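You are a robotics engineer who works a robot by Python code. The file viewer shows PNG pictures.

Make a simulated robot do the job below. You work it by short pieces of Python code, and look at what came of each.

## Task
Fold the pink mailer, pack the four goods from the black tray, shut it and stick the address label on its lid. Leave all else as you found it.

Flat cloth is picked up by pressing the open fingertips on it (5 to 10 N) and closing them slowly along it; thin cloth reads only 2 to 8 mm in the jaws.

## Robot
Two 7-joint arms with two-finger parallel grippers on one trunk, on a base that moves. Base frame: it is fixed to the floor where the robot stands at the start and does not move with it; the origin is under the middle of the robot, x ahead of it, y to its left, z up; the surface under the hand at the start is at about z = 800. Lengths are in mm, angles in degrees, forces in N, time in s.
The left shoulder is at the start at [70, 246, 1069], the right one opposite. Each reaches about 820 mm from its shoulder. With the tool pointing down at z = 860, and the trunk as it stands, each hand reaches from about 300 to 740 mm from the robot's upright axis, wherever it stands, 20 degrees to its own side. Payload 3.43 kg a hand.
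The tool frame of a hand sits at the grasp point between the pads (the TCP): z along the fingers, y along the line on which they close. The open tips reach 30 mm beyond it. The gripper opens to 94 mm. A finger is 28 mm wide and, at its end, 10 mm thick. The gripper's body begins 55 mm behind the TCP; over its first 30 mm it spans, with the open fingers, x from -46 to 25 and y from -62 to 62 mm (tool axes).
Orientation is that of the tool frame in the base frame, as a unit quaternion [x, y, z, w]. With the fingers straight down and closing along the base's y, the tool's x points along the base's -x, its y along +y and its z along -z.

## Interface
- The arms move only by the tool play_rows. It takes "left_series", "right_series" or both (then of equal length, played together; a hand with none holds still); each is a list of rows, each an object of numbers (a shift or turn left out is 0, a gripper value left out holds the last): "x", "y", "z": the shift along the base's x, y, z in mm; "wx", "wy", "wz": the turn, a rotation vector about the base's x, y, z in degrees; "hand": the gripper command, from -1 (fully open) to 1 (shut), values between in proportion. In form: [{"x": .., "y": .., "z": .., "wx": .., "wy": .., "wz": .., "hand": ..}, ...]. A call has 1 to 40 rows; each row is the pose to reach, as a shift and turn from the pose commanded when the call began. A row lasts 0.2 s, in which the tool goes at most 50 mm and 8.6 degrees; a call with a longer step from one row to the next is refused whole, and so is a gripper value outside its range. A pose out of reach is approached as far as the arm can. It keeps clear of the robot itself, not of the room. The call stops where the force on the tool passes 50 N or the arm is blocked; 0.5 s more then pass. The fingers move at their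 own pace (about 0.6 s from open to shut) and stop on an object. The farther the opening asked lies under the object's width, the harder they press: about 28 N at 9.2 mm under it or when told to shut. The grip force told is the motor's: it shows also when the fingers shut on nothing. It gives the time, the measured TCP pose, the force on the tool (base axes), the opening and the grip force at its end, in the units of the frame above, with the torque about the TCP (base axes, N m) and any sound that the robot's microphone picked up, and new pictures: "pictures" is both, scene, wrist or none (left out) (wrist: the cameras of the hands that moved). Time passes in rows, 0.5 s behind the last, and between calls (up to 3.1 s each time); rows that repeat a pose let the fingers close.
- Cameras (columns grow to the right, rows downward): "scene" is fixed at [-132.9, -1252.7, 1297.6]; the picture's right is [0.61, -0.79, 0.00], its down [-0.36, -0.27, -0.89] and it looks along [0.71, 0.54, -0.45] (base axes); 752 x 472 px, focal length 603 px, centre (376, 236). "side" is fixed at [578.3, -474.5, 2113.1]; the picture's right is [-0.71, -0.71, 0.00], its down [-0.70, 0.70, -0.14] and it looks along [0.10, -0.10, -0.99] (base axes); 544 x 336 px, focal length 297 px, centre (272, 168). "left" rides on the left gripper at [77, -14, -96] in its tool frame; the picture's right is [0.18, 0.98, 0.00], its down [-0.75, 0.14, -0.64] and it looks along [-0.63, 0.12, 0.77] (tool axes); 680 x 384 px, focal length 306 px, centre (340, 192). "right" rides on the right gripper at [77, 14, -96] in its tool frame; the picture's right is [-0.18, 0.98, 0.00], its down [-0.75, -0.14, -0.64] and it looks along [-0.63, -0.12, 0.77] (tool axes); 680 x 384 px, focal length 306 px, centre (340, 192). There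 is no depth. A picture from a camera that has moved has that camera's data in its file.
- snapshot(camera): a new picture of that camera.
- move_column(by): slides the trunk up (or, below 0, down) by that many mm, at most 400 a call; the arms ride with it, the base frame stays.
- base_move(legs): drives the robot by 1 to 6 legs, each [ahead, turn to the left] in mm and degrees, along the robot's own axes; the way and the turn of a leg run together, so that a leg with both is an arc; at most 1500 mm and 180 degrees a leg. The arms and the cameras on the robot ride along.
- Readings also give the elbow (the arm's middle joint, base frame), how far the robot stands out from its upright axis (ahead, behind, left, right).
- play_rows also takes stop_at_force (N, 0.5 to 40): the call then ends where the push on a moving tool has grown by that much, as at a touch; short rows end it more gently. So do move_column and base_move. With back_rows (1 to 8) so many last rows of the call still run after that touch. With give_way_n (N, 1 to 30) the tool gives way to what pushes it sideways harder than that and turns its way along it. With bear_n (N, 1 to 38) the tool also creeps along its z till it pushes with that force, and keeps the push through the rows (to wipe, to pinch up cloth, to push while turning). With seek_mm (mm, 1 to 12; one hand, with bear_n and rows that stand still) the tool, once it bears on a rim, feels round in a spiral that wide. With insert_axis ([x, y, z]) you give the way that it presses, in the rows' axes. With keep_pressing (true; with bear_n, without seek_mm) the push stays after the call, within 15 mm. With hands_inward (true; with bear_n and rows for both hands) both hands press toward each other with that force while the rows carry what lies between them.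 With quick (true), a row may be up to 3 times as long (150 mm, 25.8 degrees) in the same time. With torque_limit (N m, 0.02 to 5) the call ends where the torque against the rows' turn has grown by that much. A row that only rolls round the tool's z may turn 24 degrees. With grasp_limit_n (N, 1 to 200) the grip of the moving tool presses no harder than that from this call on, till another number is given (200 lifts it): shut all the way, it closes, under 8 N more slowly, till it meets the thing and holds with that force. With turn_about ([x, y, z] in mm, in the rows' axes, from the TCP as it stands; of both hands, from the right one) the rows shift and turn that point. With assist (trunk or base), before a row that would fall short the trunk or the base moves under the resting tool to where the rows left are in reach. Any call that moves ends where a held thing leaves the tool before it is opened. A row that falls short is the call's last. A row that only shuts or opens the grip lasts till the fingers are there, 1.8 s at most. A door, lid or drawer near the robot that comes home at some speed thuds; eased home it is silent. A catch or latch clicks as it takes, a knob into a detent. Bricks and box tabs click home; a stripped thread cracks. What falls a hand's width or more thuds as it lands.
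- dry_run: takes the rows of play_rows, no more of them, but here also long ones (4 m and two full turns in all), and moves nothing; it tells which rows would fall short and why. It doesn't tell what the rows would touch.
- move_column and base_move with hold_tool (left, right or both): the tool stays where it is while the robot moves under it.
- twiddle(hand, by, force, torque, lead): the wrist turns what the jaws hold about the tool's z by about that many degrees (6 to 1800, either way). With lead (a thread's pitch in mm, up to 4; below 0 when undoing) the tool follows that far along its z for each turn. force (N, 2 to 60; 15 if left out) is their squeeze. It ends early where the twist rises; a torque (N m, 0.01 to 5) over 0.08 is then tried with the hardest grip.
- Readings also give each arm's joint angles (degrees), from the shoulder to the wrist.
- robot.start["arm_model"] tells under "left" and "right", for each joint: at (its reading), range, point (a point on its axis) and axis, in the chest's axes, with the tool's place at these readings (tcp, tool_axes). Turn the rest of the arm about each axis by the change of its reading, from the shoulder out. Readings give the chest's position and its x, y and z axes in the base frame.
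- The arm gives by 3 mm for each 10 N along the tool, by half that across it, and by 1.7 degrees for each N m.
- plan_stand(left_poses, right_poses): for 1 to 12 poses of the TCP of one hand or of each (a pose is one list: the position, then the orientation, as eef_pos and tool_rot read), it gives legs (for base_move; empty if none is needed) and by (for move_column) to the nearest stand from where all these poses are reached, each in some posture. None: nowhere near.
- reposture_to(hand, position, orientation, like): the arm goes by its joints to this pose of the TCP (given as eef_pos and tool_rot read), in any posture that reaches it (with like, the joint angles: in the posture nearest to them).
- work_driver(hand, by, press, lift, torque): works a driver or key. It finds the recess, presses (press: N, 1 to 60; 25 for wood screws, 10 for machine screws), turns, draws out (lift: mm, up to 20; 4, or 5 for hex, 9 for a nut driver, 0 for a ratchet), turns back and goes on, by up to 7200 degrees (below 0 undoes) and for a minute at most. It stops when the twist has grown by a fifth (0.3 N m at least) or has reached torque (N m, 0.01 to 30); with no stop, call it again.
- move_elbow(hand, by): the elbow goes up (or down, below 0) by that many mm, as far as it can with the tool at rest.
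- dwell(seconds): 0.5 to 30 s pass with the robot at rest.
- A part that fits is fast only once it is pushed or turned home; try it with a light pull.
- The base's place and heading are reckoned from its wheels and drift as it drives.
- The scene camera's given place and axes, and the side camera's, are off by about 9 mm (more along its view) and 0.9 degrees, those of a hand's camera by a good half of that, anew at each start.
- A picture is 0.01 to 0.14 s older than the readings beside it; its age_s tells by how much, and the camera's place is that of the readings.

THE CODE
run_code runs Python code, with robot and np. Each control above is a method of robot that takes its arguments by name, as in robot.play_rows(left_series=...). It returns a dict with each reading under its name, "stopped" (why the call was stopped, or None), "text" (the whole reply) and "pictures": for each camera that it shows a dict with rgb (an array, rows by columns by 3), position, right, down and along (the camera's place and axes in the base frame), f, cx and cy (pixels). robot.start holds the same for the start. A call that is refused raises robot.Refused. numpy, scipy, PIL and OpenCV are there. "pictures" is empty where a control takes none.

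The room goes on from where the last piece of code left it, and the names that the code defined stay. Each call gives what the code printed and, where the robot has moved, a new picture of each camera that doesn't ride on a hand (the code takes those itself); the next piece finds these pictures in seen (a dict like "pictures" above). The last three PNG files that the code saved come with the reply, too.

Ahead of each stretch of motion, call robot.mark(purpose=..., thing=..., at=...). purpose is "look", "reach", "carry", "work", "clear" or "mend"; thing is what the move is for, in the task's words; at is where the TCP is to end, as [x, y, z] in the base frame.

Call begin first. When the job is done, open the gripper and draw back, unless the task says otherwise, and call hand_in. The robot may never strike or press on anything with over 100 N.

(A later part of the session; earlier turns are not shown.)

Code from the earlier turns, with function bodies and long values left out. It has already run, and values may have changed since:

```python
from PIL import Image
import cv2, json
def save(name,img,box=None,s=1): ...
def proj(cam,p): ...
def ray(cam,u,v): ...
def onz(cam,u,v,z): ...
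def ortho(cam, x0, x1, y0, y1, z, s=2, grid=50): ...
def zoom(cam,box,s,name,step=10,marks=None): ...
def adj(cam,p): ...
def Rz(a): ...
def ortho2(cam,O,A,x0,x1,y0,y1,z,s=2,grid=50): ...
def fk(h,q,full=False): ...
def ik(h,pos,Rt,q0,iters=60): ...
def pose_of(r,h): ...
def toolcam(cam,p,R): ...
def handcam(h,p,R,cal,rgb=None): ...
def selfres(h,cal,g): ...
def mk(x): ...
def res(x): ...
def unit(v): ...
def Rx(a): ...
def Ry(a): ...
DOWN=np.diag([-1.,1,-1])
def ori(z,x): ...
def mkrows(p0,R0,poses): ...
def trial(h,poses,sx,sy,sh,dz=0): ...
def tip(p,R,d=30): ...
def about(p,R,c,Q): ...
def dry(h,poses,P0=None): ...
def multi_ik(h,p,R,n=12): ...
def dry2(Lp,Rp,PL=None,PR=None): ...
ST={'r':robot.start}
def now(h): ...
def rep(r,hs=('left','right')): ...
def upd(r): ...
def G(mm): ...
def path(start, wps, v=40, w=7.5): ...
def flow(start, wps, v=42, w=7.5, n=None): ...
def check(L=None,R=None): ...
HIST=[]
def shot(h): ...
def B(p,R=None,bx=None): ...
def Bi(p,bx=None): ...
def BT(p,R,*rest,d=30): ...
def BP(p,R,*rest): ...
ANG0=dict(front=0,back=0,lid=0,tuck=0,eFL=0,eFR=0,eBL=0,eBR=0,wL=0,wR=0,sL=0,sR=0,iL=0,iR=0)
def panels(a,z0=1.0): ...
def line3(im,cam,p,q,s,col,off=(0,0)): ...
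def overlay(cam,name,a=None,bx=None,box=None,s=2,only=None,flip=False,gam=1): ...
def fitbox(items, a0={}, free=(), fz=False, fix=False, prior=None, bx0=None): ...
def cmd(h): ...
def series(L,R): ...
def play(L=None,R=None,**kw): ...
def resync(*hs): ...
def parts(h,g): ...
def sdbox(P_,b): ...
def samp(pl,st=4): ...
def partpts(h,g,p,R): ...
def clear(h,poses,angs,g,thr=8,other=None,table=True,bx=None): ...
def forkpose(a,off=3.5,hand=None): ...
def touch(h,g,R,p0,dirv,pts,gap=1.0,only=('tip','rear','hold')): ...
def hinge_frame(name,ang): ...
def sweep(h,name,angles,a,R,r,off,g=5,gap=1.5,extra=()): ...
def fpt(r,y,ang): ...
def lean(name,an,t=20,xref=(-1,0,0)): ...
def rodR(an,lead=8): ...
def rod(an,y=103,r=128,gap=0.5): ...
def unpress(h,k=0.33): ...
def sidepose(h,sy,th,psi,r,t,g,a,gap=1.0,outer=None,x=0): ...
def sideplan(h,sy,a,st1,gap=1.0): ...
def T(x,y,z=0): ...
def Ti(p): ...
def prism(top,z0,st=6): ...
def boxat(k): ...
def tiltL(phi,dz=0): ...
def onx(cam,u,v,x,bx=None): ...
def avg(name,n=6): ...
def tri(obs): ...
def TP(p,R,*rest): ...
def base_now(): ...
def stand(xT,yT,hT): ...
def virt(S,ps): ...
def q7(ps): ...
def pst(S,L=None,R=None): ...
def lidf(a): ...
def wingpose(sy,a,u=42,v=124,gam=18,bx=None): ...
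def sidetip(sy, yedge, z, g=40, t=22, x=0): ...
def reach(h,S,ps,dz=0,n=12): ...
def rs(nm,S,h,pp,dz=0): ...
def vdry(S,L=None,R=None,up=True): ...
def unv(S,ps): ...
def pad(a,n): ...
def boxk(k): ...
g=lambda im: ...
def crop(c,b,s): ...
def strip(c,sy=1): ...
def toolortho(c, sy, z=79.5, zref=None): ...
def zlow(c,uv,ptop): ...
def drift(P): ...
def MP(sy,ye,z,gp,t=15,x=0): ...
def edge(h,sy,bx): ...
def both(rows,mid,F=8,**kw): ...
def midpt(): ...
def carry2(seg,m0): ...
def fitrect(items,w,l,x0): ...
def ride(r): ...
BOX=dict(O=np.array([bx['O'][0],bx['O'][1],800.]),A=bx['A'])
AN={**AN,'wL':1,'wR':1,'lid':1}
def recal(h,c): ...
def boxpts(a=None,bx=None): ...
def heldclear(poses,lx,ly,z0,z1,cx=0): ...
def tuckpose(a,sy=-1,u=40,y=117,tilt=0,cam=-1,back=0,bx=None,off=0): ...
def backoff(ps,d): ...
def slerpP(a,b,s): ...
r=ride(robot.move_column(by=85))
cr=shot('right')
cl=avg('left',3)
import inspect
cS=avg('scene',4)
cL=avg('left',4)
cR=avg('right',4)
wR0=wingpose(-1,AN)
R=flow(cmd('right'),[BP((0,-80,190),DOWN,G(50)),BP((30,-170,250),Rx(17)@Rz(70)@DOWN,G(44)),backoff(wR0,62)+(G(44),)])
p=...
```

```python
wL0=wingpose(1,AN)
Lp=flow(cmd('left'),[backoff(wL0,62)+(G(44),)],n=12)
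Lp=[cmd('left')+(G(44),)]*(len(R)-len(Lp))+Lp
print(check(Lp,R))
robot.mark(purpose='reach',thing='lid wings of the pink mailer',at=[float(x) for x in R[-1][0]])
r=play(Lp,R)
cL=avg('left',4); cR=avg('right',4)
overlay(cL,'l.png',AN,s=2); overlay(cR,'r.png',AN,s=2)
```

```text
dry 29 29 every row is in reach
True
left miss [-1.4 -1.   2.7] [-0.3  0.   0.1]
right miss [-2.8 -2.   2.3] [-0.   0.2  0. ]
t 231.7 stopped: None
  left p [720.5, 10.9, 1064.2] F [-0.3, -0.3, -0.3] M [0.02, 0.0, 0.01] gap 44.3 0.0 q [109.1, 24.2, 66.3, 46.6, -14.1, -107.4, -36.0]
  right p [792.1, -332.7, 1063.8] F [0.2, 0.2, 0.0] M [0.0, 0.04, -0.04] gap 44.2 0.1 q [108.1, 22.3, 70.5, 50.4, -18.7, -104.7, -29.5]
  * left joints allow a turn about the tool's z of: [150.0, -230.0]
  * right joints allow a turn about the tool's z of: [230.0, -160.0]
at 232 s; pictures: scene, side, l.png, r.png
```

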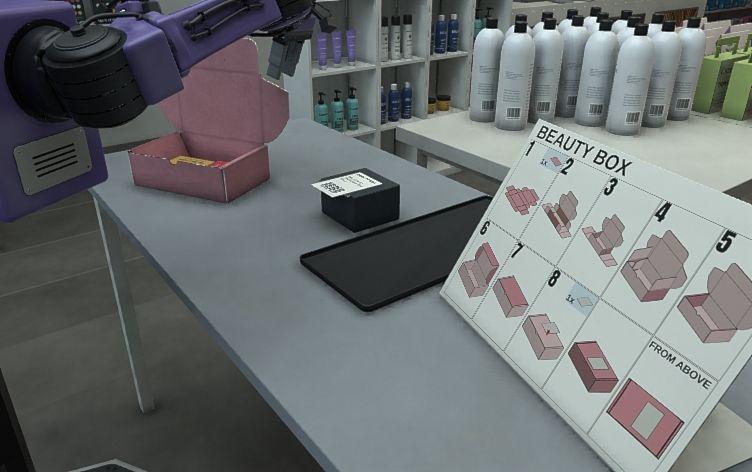

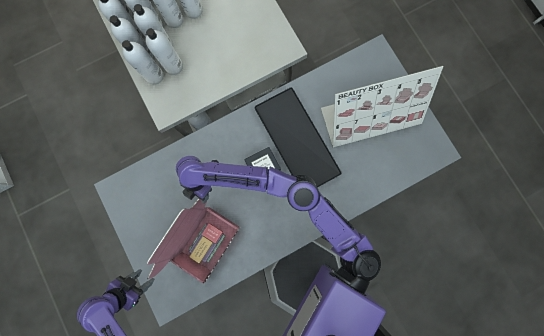

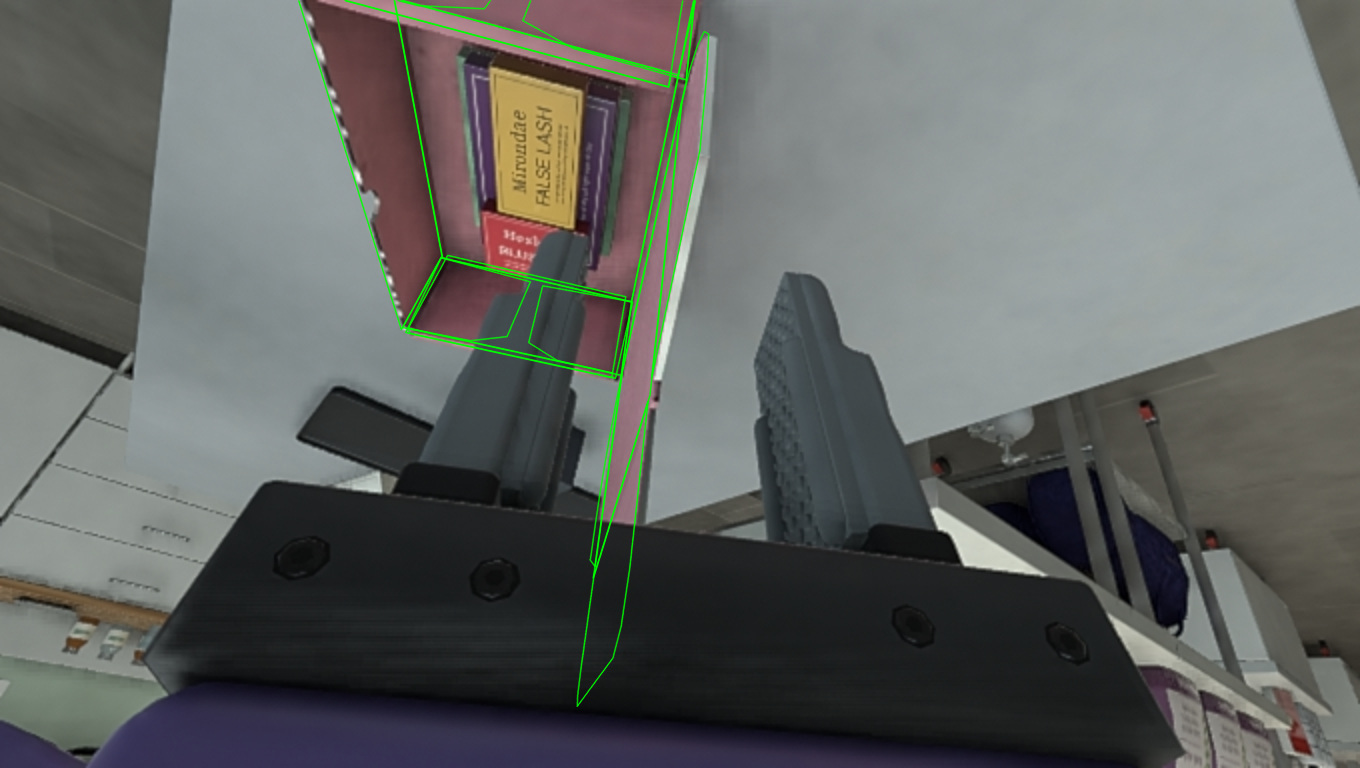

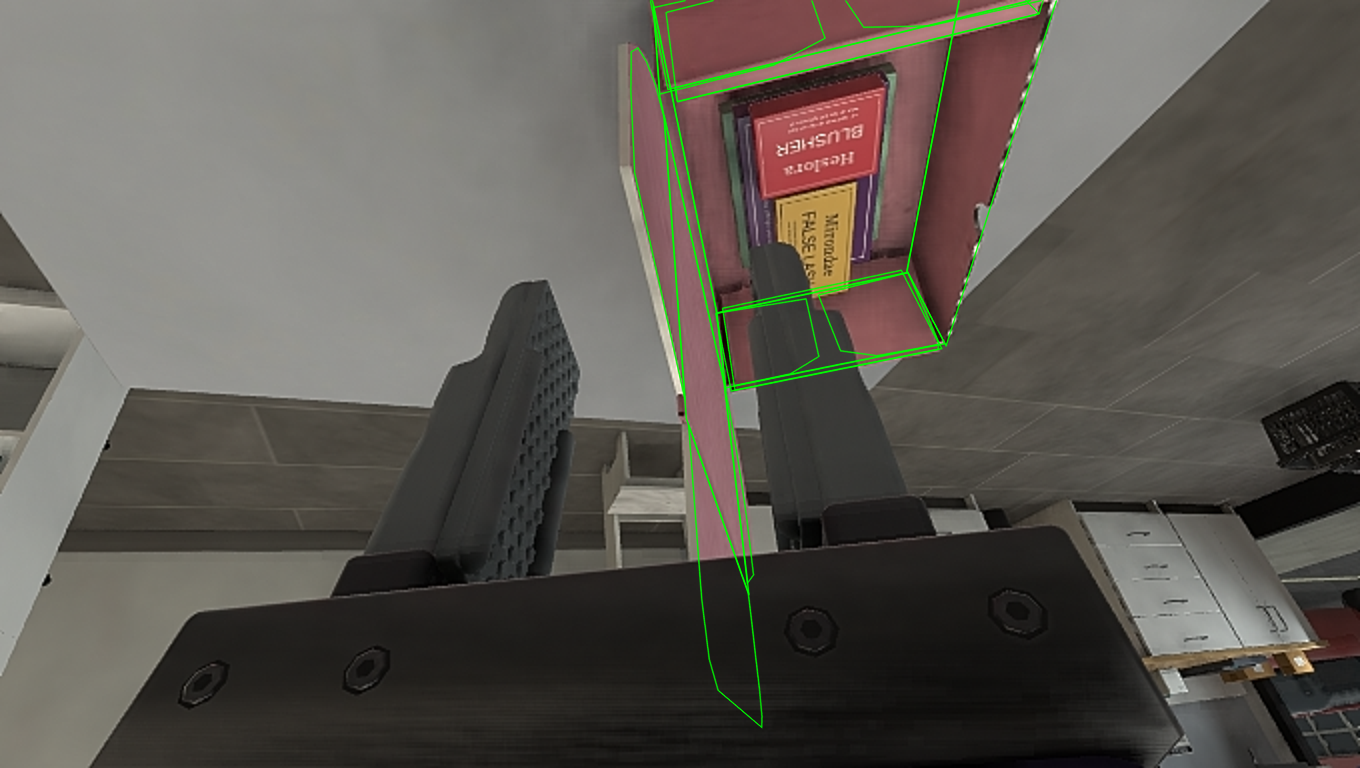

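```python
cR=avg('right',8); cL=avg('left',8)
overlay(cR,'r.png',None,box=(350,110,490,205),s=9,gam=0.7)
overlay(cL,'l.png',None,box=(195,110,335,205),s=9,gam=0.7)
for nm,c in (('R',cR),('L',cL)):
    for y in (117,121,125):
        for x in (-50,50):
            print(nm,x,y,np.round(proj(c,B((x,y*(1 if nm=='R' else -1),2.6))),1))
```

```text
R -50 117 [436.2 137.4]
R 50 117 [375.2 150.4]
R -50 121 [436.  139.1]
R 50 121 [375.4 152. ]
R -50 125 [435.8 140.7]
R 50 125 [375.6 153.5]
L -50 117 [238.3 130.3]
L 50 117 [299.1 144.4]
L -50 121 [238.5 132. ]
L 50 121 [298.9 146. ]
L -50 125 [238.7 133.6]
L 50 125 [298.7 147.5]
at 232 s; pictures: r.png, l.png
```

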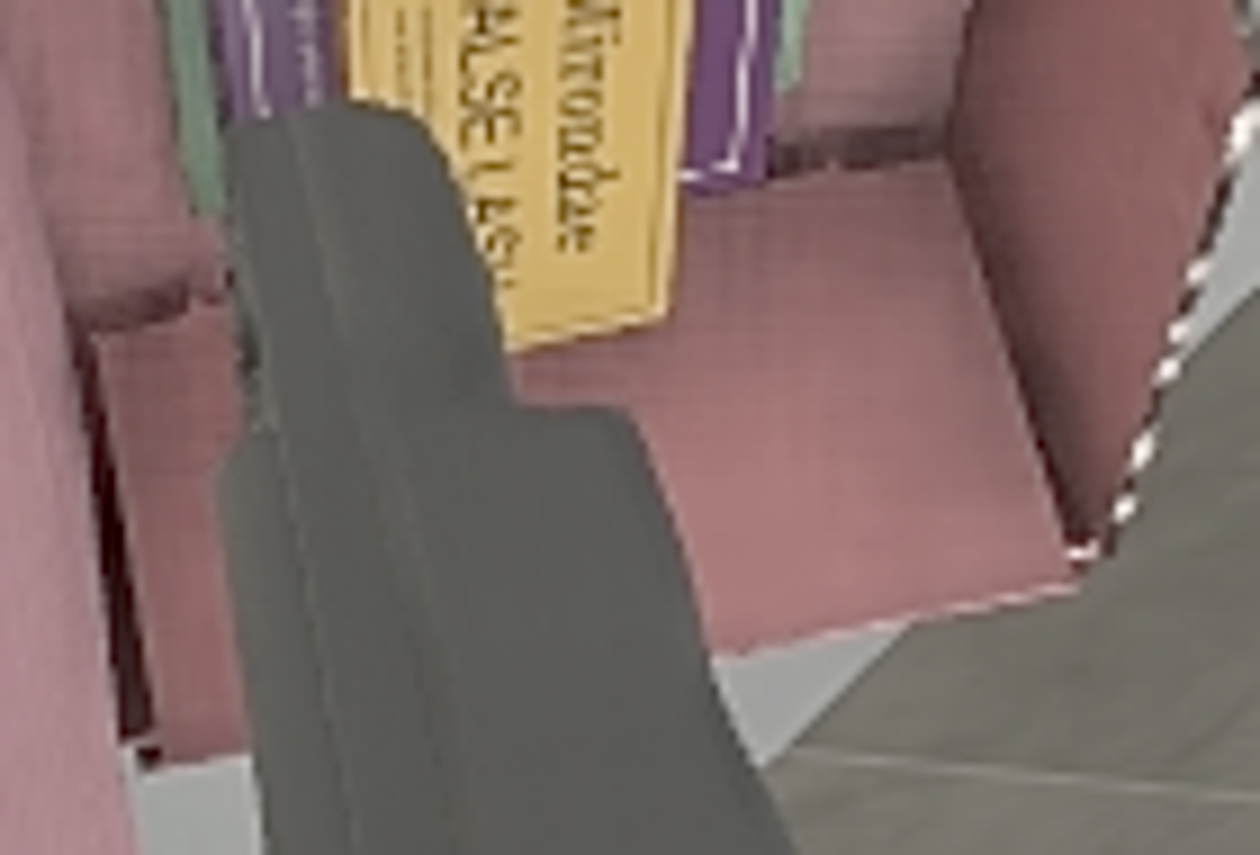

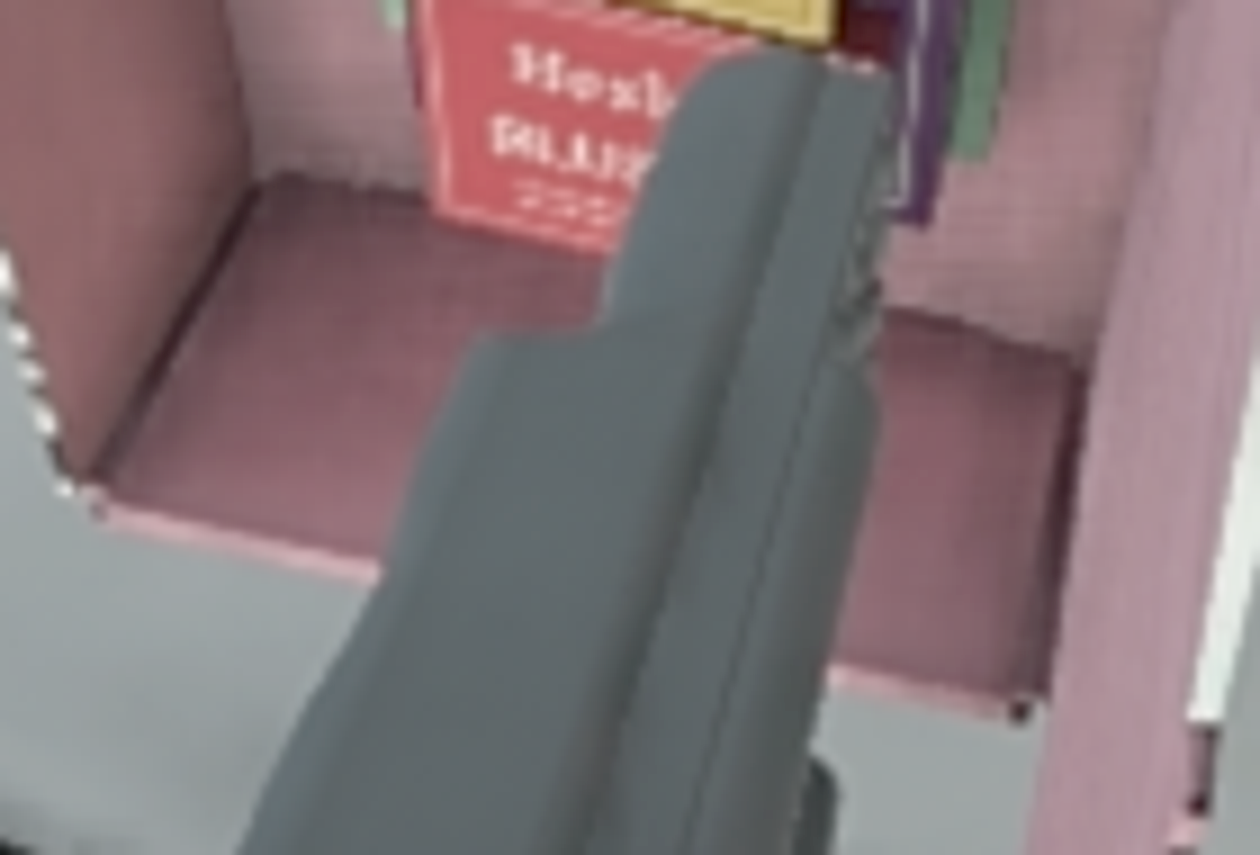

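```python
overlay(cR,'r.png',AN,box=(350,110,490,205),s=9,gam=0.7,only=('base','iL','pL','front'))
for uv in [(350+945/9,110+165/9),(350+833/9,110+170/9),(350+195/9,110+308/9),(350+90/9,110+335/9)]:
    print(np.round(Bi(onz(cR,*uv,803)) if False else 0,1),end=' ')
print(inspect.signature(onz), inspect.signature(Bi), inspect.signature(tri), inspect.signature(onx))
print(len(HIST))
for i,c in enumerate(HIST[-140:]):
    if 'tool' in c:
        if i==0 or np.linalg.norm(np.array(c['position'])-last)>5: print(len(HIST)-140+i,c['name'],np.round(Bi(c['position'])),np.round(Rz(-BOX['A'])@c['along'],2))
        last=np.array(c['position'])
```

```text
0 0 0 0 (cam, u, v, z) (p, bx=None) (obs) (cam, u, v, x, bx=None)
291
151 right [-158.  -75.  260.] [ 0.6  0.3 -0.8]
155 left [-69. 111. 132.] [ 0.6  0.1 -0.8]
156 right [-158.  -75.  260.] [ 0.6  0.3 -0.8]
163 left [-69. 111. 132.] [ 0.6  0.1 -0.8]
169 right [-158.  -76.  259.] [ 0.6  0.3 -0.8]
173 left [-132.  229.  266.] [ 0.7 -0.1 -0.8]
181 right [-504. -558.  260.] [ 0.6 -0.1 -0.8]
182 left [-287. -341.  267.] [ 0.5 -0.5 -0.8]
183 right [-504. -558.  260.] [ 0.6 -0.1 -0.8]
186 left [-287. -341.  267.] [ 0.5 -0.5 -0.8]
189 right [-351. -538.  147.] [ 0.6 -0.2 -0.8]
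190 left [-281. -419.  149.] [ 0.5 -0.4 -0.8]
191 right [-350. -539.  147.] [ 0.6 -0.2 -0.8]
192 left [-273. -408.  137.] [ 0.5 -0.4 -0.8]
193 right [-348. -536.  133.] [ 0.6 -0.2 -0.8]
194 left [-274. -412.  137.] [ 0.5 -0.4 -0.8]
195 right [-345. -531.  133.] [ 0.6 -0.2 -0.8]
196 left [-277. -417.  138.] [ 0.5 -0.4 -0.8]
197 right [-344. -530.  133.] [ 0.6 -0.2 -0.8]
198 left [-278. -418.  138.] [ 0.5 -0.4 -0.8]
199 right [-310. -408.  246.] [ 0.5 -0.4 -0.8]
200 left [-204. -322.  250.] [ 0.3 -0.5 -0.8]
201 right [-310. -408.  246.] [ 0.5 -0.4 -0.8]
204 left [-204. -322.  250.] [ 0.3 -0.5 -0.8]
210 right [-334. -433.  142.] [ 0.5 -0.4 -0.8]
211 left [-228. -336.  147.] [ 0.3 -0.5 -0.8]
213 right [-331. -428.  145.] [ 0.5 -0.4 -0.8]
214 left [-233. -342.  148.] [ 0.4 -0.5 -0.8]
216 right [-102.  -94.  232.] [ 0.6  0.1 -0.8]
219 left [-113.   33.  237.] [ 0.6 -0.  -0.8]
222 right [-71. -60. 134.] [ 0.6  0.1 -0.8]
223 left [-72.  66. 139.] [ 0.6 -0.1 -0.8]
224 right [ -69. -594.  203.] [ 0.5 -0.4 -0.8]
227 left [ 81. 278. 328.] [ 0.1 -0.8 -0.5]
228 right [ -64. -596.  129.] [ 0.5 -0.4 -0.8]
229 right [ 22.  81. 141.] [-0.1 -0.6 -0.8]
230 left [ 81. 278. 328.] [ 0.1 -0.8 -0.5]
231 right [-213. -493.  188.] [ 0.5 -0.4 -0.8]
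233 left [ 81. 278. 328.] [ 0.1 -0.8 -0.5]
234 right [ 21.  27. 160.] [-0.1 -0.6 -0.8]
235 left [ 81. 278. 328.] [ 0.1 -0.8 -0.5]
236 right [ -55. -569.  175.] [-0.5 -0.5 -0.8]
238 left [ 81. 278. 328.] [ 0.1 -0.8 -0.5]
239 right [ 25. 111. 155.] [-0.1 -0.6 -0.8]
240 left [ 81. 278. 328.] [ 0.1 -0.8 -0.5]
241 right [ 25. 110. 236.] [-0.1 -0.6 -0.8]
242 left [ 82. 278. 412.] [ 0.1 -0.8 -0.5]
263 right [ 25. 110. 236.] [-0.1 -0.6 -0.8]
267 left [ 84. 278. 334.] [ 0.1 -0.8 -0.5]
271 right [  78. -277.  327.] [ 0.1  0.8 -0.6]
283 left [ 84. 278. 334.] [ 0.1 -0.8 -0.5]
at 232 s; pictures: r.png
```

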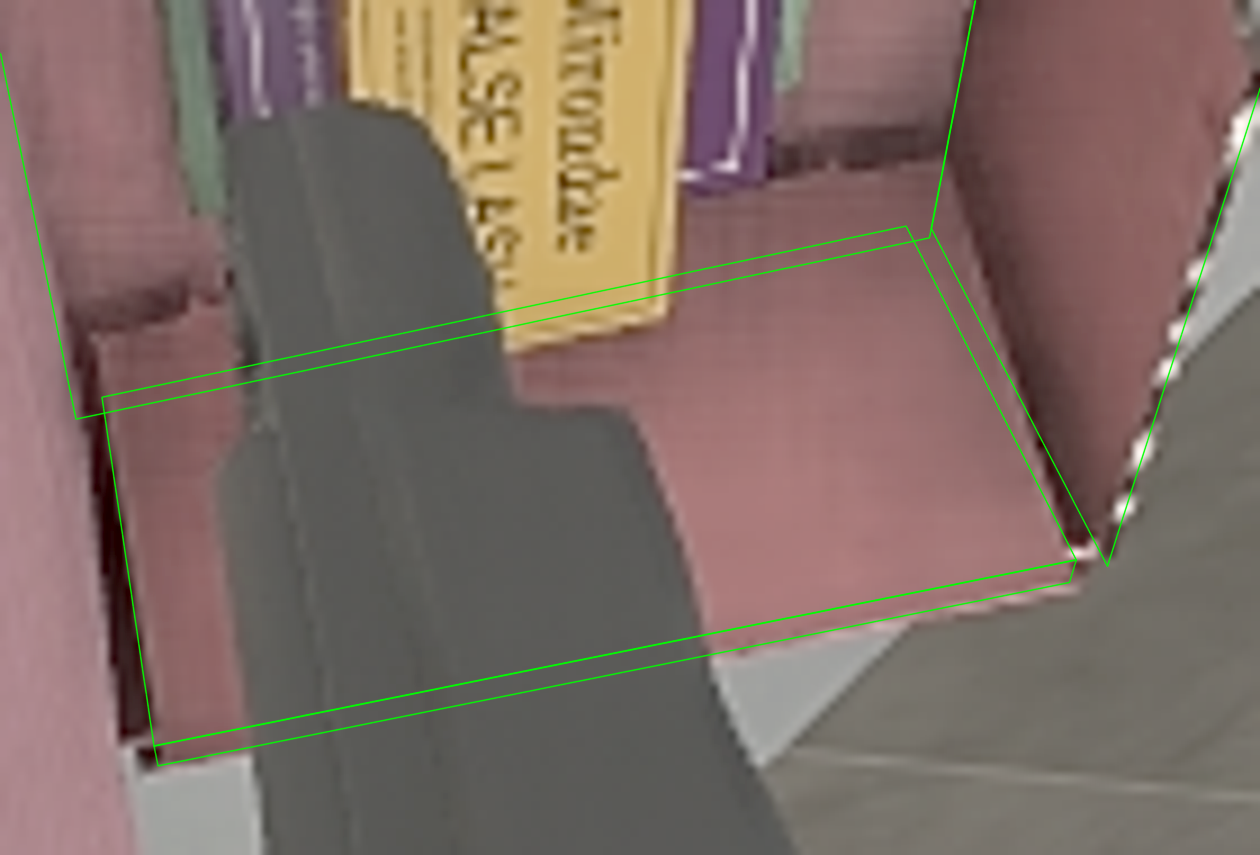

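```python
def tile(idx,name,s=5,only=('iL',),ov=True,w=70,h=50):
    ims=[]
    for i in idx:
        c=HIST[i]; u,v=proj(c,B((30,112,20)))
        bx=(int(u-w),int(v-h),int(u+w),int(v+h))
        overlay(c,'t.png',AN if ov else None,box=bx,s=s,only=only,gam=0.7); im=np.array(Image.open('t.png')); cv2.putText(im,str(i),(5,25),0,0.9,(255,255,0),2); ims.append(im)
    while len(ims)%2: ims.append(ims[0]*0)
    Image.fromarray(np.vstack([np.hstack(ims[i:i+2]) for i in range(0,len(ims),2)])).save(name)
tile([169,216,219,222],'a.png')
tile([169,216,219,222],'b.png',ov=False)
import os; os.remove('t.png')
```

```text
at 232 s; pictures: a.png, b.png
```

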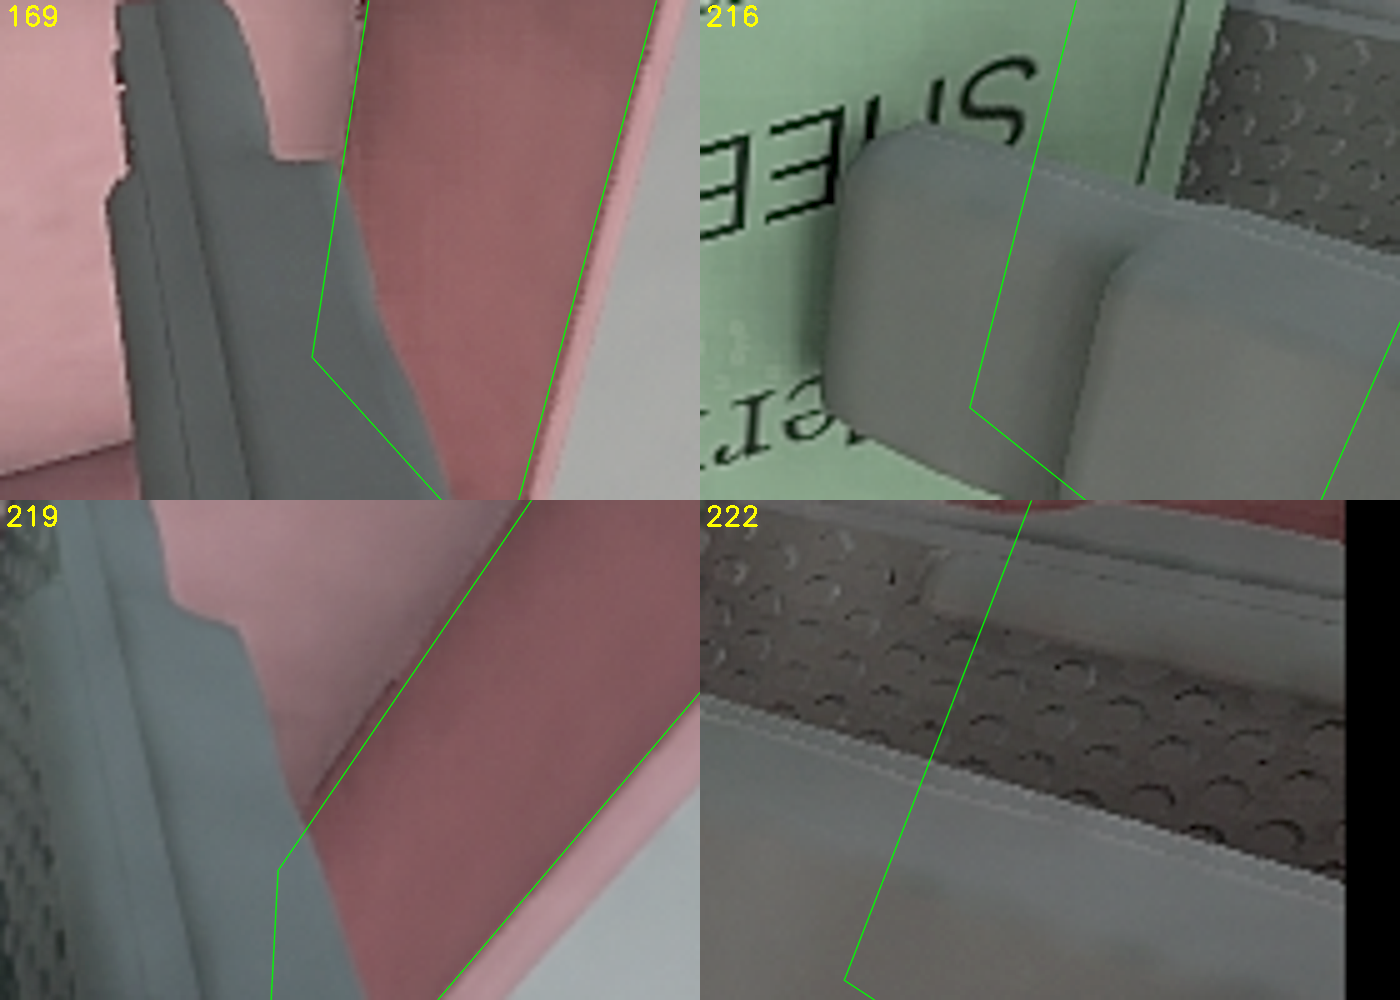

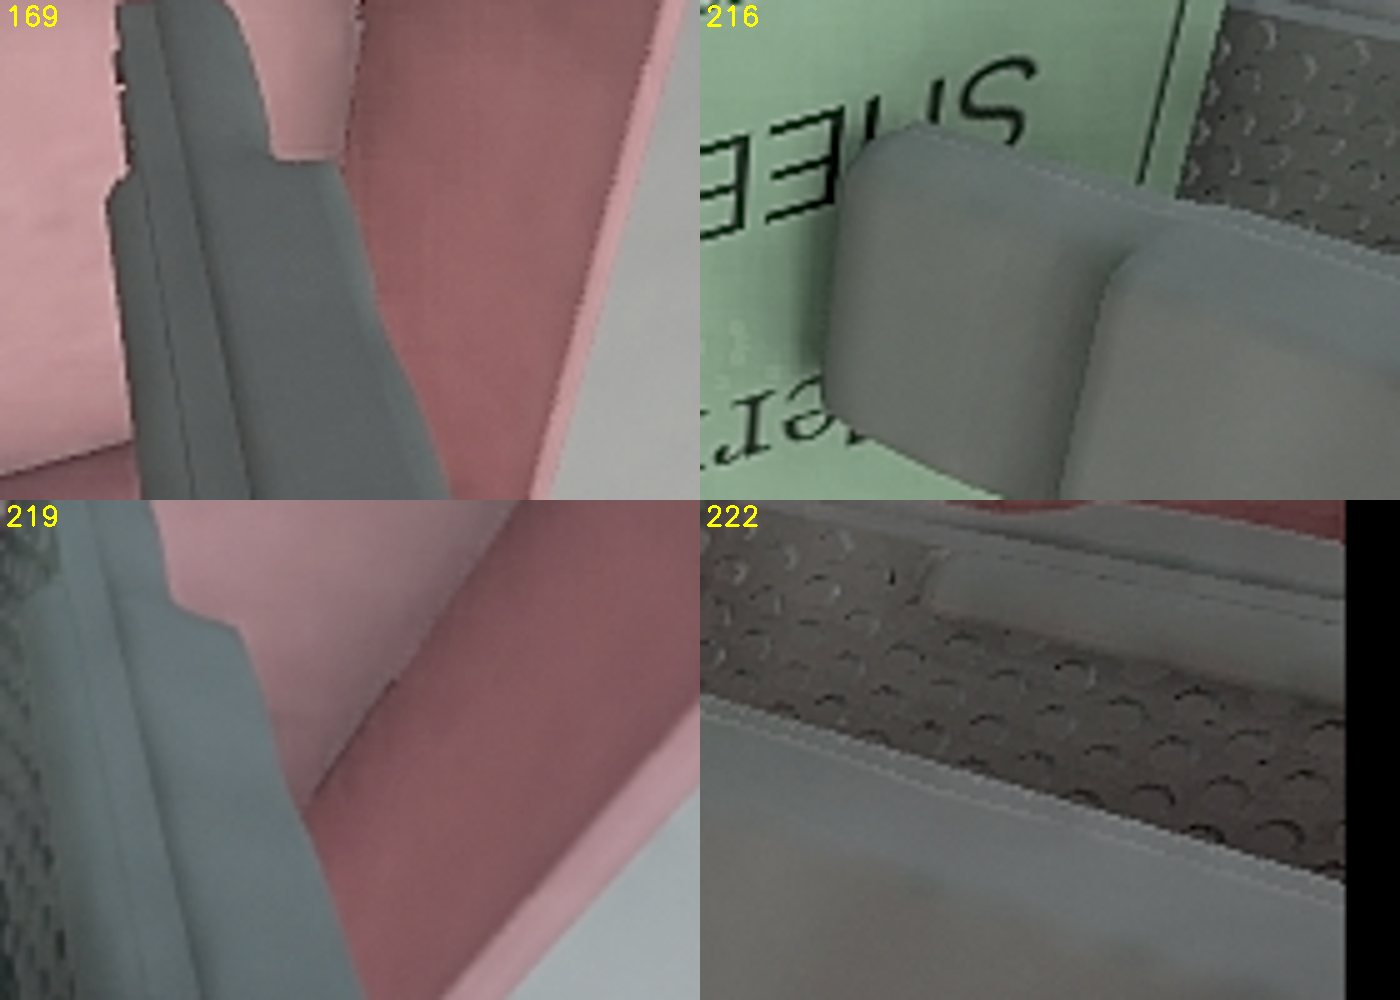

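```python
ims=[]
for i in [223,229,234,239,241,227]:
    c=HIST[i]; overlay(c,'t.png',AN,s=1.1,only=('iL','iR','sL'),gam=0.7); im=np.array(Image.open('t.png')); cv2.putText(im,str(i),(5,25),0,0.9,(255,255,0),2); ims.append(im)
Image.fromarray(np.vstack([np.hstack(ims[i:i+2]) for i in range(0,len(ims),2)])).save('a.png'); os.remove('t.png')
for uv in [(350+945/9,110+165/9),(350+833/9,110+170/9),(350+195/9,110+308/9),(350+90/9,110+335/9)]:
    print([np.round(Bi(onz(cR,*uv,800+z)),1) for z in (2.6,5,8)])
for uv in [(195+262/9,110+178/9),(195+1080/9,110+368/9)]:
    print([np.round(Bi(onz(cL,*uv,800+z)),1) for z in (2.6,5,8)])
```

```text
[array([-78.5, 104.7,   2.6]), array([-77.3, 101.9,   5. ]), array([-75.9,  98.3,   8. ])]
[array([-58.5,  99.7,   2.6]), array([-57.4,  96.9,   5. ]), array([-56.2,  93.5,   8. ])]
[array([54.4, 99.9,  2.6]), array([54.6, 97.1,  5. ]), array([54.8, 93.7,  8. ])]
[array([ 73.5, 101.1,   2.6]), array([73.6, 98.3,  5. ]), array([73.6, 94.8,  8. ])]
[array([ -73.6, -123.9,    2.6]), array([ -72.5, -120.9,    5. ]), array([ -71. , -117.3,    8. ])]
[array([  77.8, -124. ,    2.6]), array([  77.8, -121.1,    5. ]), array([  77.9, -117.5,    8. ])]
at 232 s; pictures: a.png
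```

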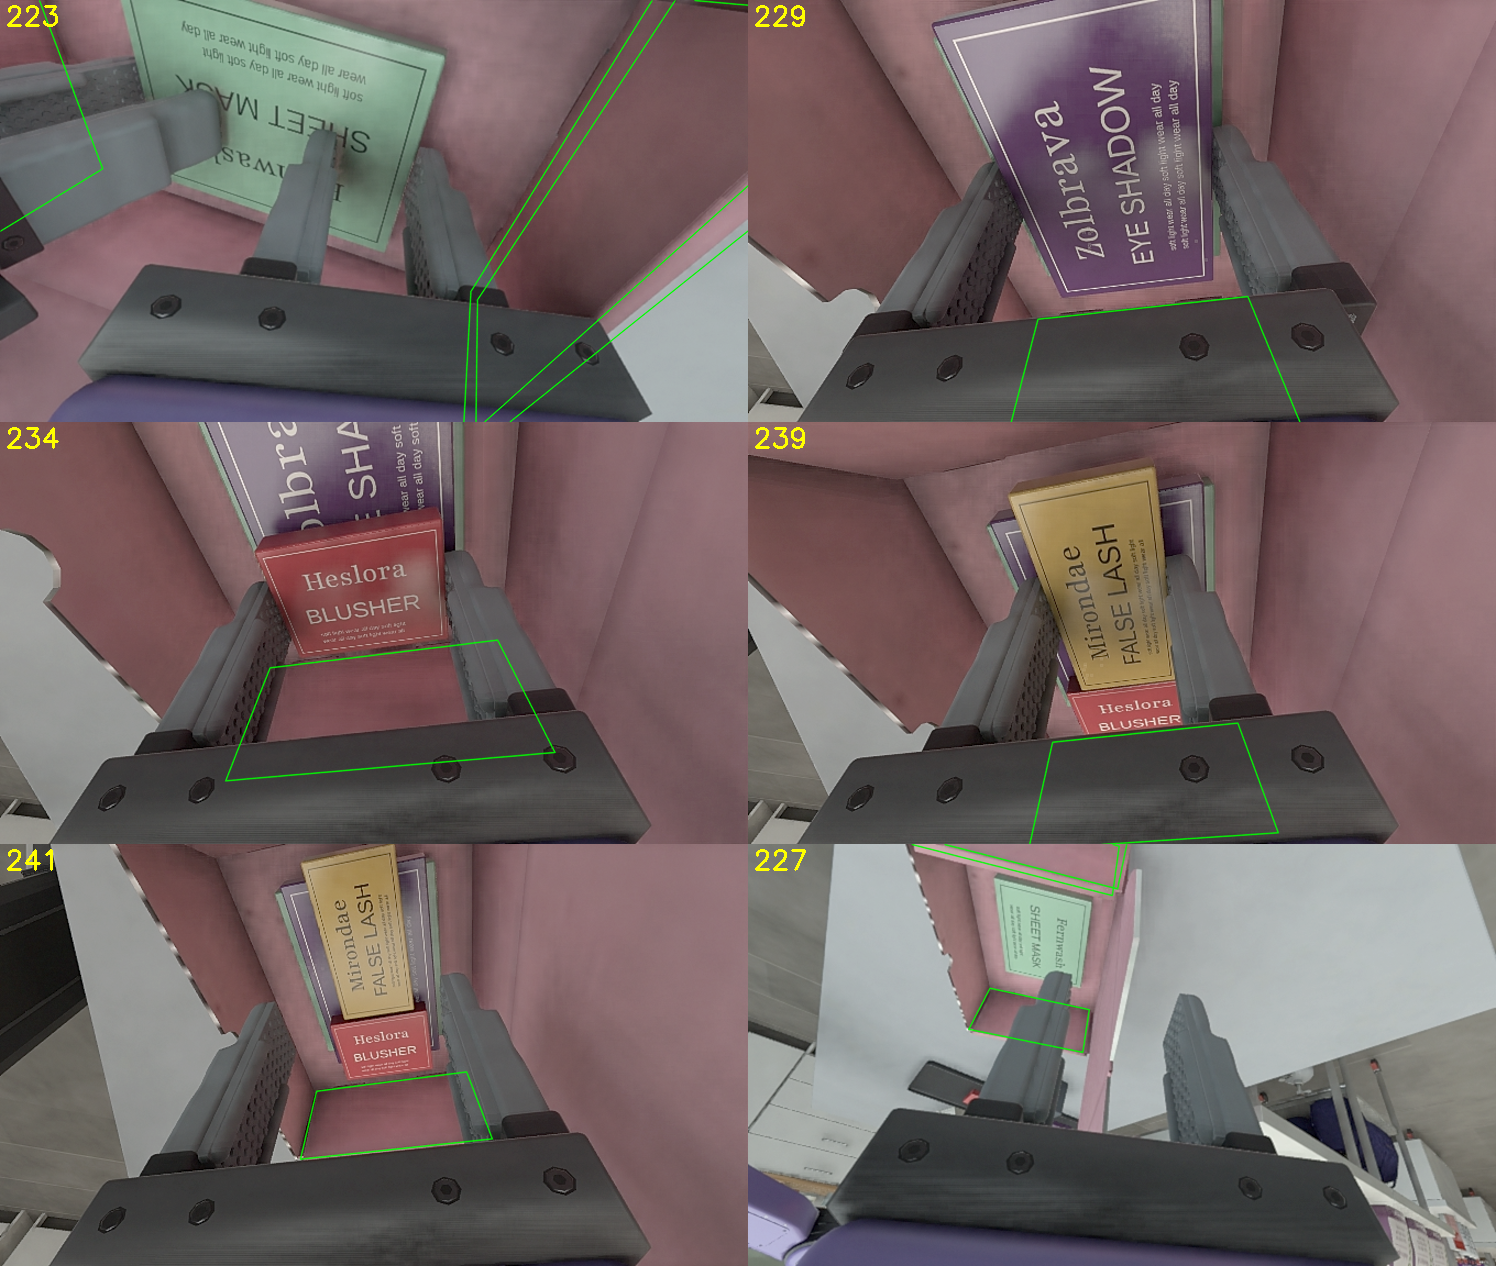

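```python
for i in range(90,181):
    c=HIST[i]
    if 'tool' in c:
        if i==90 or np.linalg.norm(np.array(c['position'])-last)>1.5: print(i,c['name'],np.round(c['tool'][0]),end=' | ')
        last=np.array(c['position'])
overlay(cL,'l.png',None,box=(140,0,380,70),s=6,gam=0.7)
overlay(cR,'r.png',None,box=(310,0,550,70),s=6,gam=0.7)
overlay(HIST[234],'a.png',None,box=(220,170,480,260),s=5.5,gam=0.6)
```

```text
92 right [ 539. -359.  858.] | 94 right [ 538. -359.  860.] | 95 right [ 539. -359.  845.] | 96 right [ 541. -360.  842.] | 97 right [ 539. -359.  846.] | 98 left [ 608. -123.  842.] | 111 right [ 591. -240.  969.] | 112 left [571.  26. 972.] | 121 left [650. -61. 845.] | 122 right [ 591. -241.  969.] | 123 left [650. -62. 840.] | 124 right [ 589. -240.  970.] | 125 left [651. -65. 841.] | 126 right [ 591. -241.  968.] | 135 left [651. -65. 841.] | 144 left [647. -55. 846.] | 145 right [ 589. -241.  969.] | 146 left [647. -56. 841.] | 148 left [648. -56. 842.] | 149 right [ 592. -241.  969.] | 155 left [647. -55. 836.] | 156 right [ 592. -241.  969.] | 163 left [647. -55. 836.] | 169 right [ 592. -242.  969.] | 173 left [569.  25. 972.] |
at 232 s; pictures: l.png, r.png, a.png
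```

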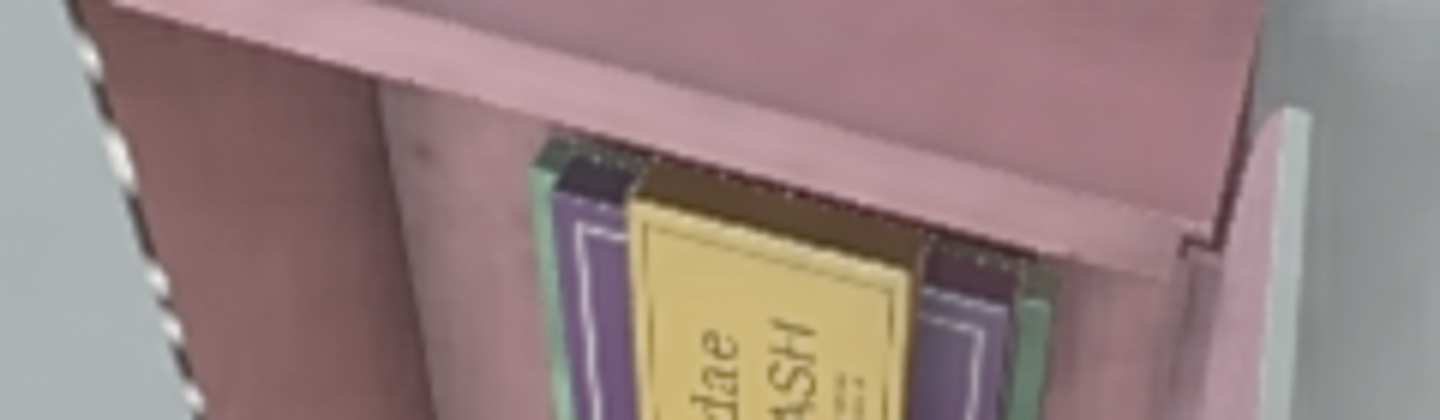

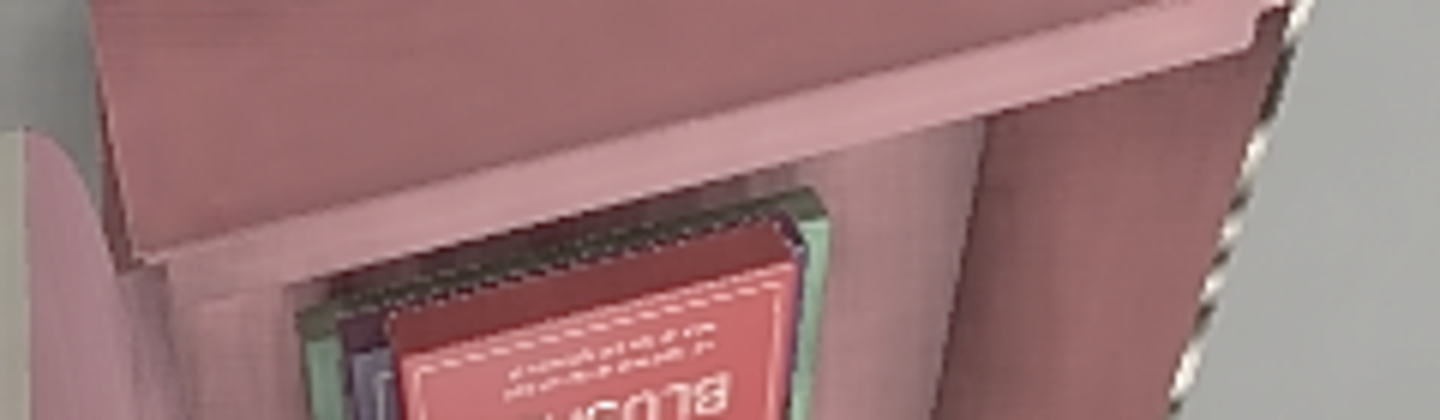

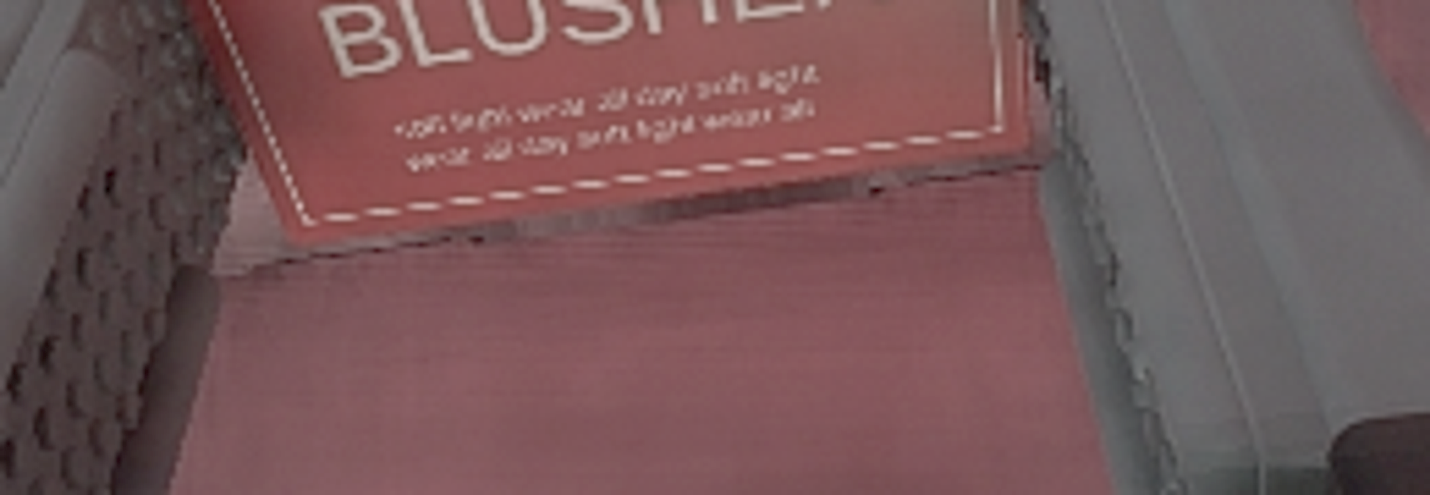

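```python
def lab_(im,t):
    im=np.ascontiguousarray(im); cv2.putText(im,t,(5,25),0,0.8,(255,255,0),2); return im
r1=[lab_(crop(HIST[i],(280,0,370,170),4)[:,::-1],str(i)+' R mirr') for i in (92,94,95,97)]
r2=[lab_(crop(HIST[i],(310,0,400,170),4),str(i)) for i in (121,144,148,163)]
save('a.png',np.vstack([np.hstack(r1),np.hstack(r2)]))
print([ (i,HIST[i]['name'],np.round(HIST[i]['tool'][0]).tolist()) for i in range(0,92) if 'tool' in HIST[i]])
```

```text
[(0, 'left', [672.0, 334.0, 988.0]), (1, 'right', [764.0, -160.0, 870.0]), (3, 'right', [763.0, -159.0, 835.0]), (4, 'right', [651.0, -40.0, 835.0]), (5, 'left', [671.0, 334.0, 988.0]), (7, 'left', [706.0, 238.0, 797.0]), (8, 'right', [648.0, -38.0, 842.0]), (10, 'left', [706.0, 239.0, 799.0]), (11, 'right', [648.0, -38.0, 842.0]), (13, 'left', [745.0, 227.0, 799.0]), (14, 'right', [650.0, -38.0, 835.0]), (16, 'right', [650.0, -38.0, 835.0]), (18, 'left', [610.0, 148.0, 921.0]), (20, 'right', [650.0, -37.0, 835.0]), (22, 'left', [623.0, 255.0, 870.0]), (24, 'left', [440.0, 13.0, 781.0]), (25, 'left', [501.0, 46.0, 883.0]), (26, 'left', [461.0, 23.0, 865.0]), (28, 'right', [664.0, -29.0, 832.0]), (30, 'left', [549.0, 62.0, 869.0]), (31, 'left', [476.0, 22.0, 870.0]), (33, 'left', [573.0, 87.0, 868.0]), (34, 'right', [662.0, -30.0, 832.0]), (37, 'left', [578.0, 162.0, 878.0]), (38, 'right', [662.0, -30.0, 832.0]), (39, 'left', [777.0, 196.0, 875.0]), (40, 'right', [761.0, -231.0, 832.0]), (41, 'left', [613.0, 123.0, 907.0]), (42, 'right', [761.0, -229.0, 832.0]), (44, 'left', [731.0, 172.0, 918.0]), (47, 'left', [679.0, 226.0, 852.0]), (48, 'right', [674.0, -32.0, 832.0]), (51, 'left', [632.0, 115.0, 851.0]), (52, 'left', [564.0, 222.0, 861.0]), (54, 'left', [590.0, 153.0, 951.0]), (56, 'left', [608.0, 107.0, 892.0]), (58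, 'left', [606.0, 111.0, 848.0]), (60, 'left', [605.0, 117.0, 846.0]), (63, 'left', [606.0, 117.0, 845.0]), (64, 'left', [606.0, 117.0, 846.0]), (65, 'left', [604.0, 115.0, 841.0]), (66, 'left', [606.0, 118.0, 844.0]), (70, 'right', [398.0, -391.0, 904.0]), (71, 'left', [607.0, -123.0, 844.0]), (73, 'right', [398.0, -391.0, 904.0]), (74, 'right', [398.0, -391.0, 904.0]), (75, 'right', [398.0, -391.0, 904.0]), (76, 'right', [599.0, -511.0, 860.0]), (77, 'left', [608.0, -123.0, 843.0]), (80, 'right', [481.0, -568.0, 839.0]), (81, 'left', [611.0, -117.0, 843.0]), (84, 'right', [528.0, -399.0, 951.0]), (85, 'left', [609.0, -122.0, 843.0]), (88, 'right', [540.0, -353.0, 856.0]), (89, 'left', [608.0, -123.0, 842.0])]
at 232 s; pictures: a.png
```

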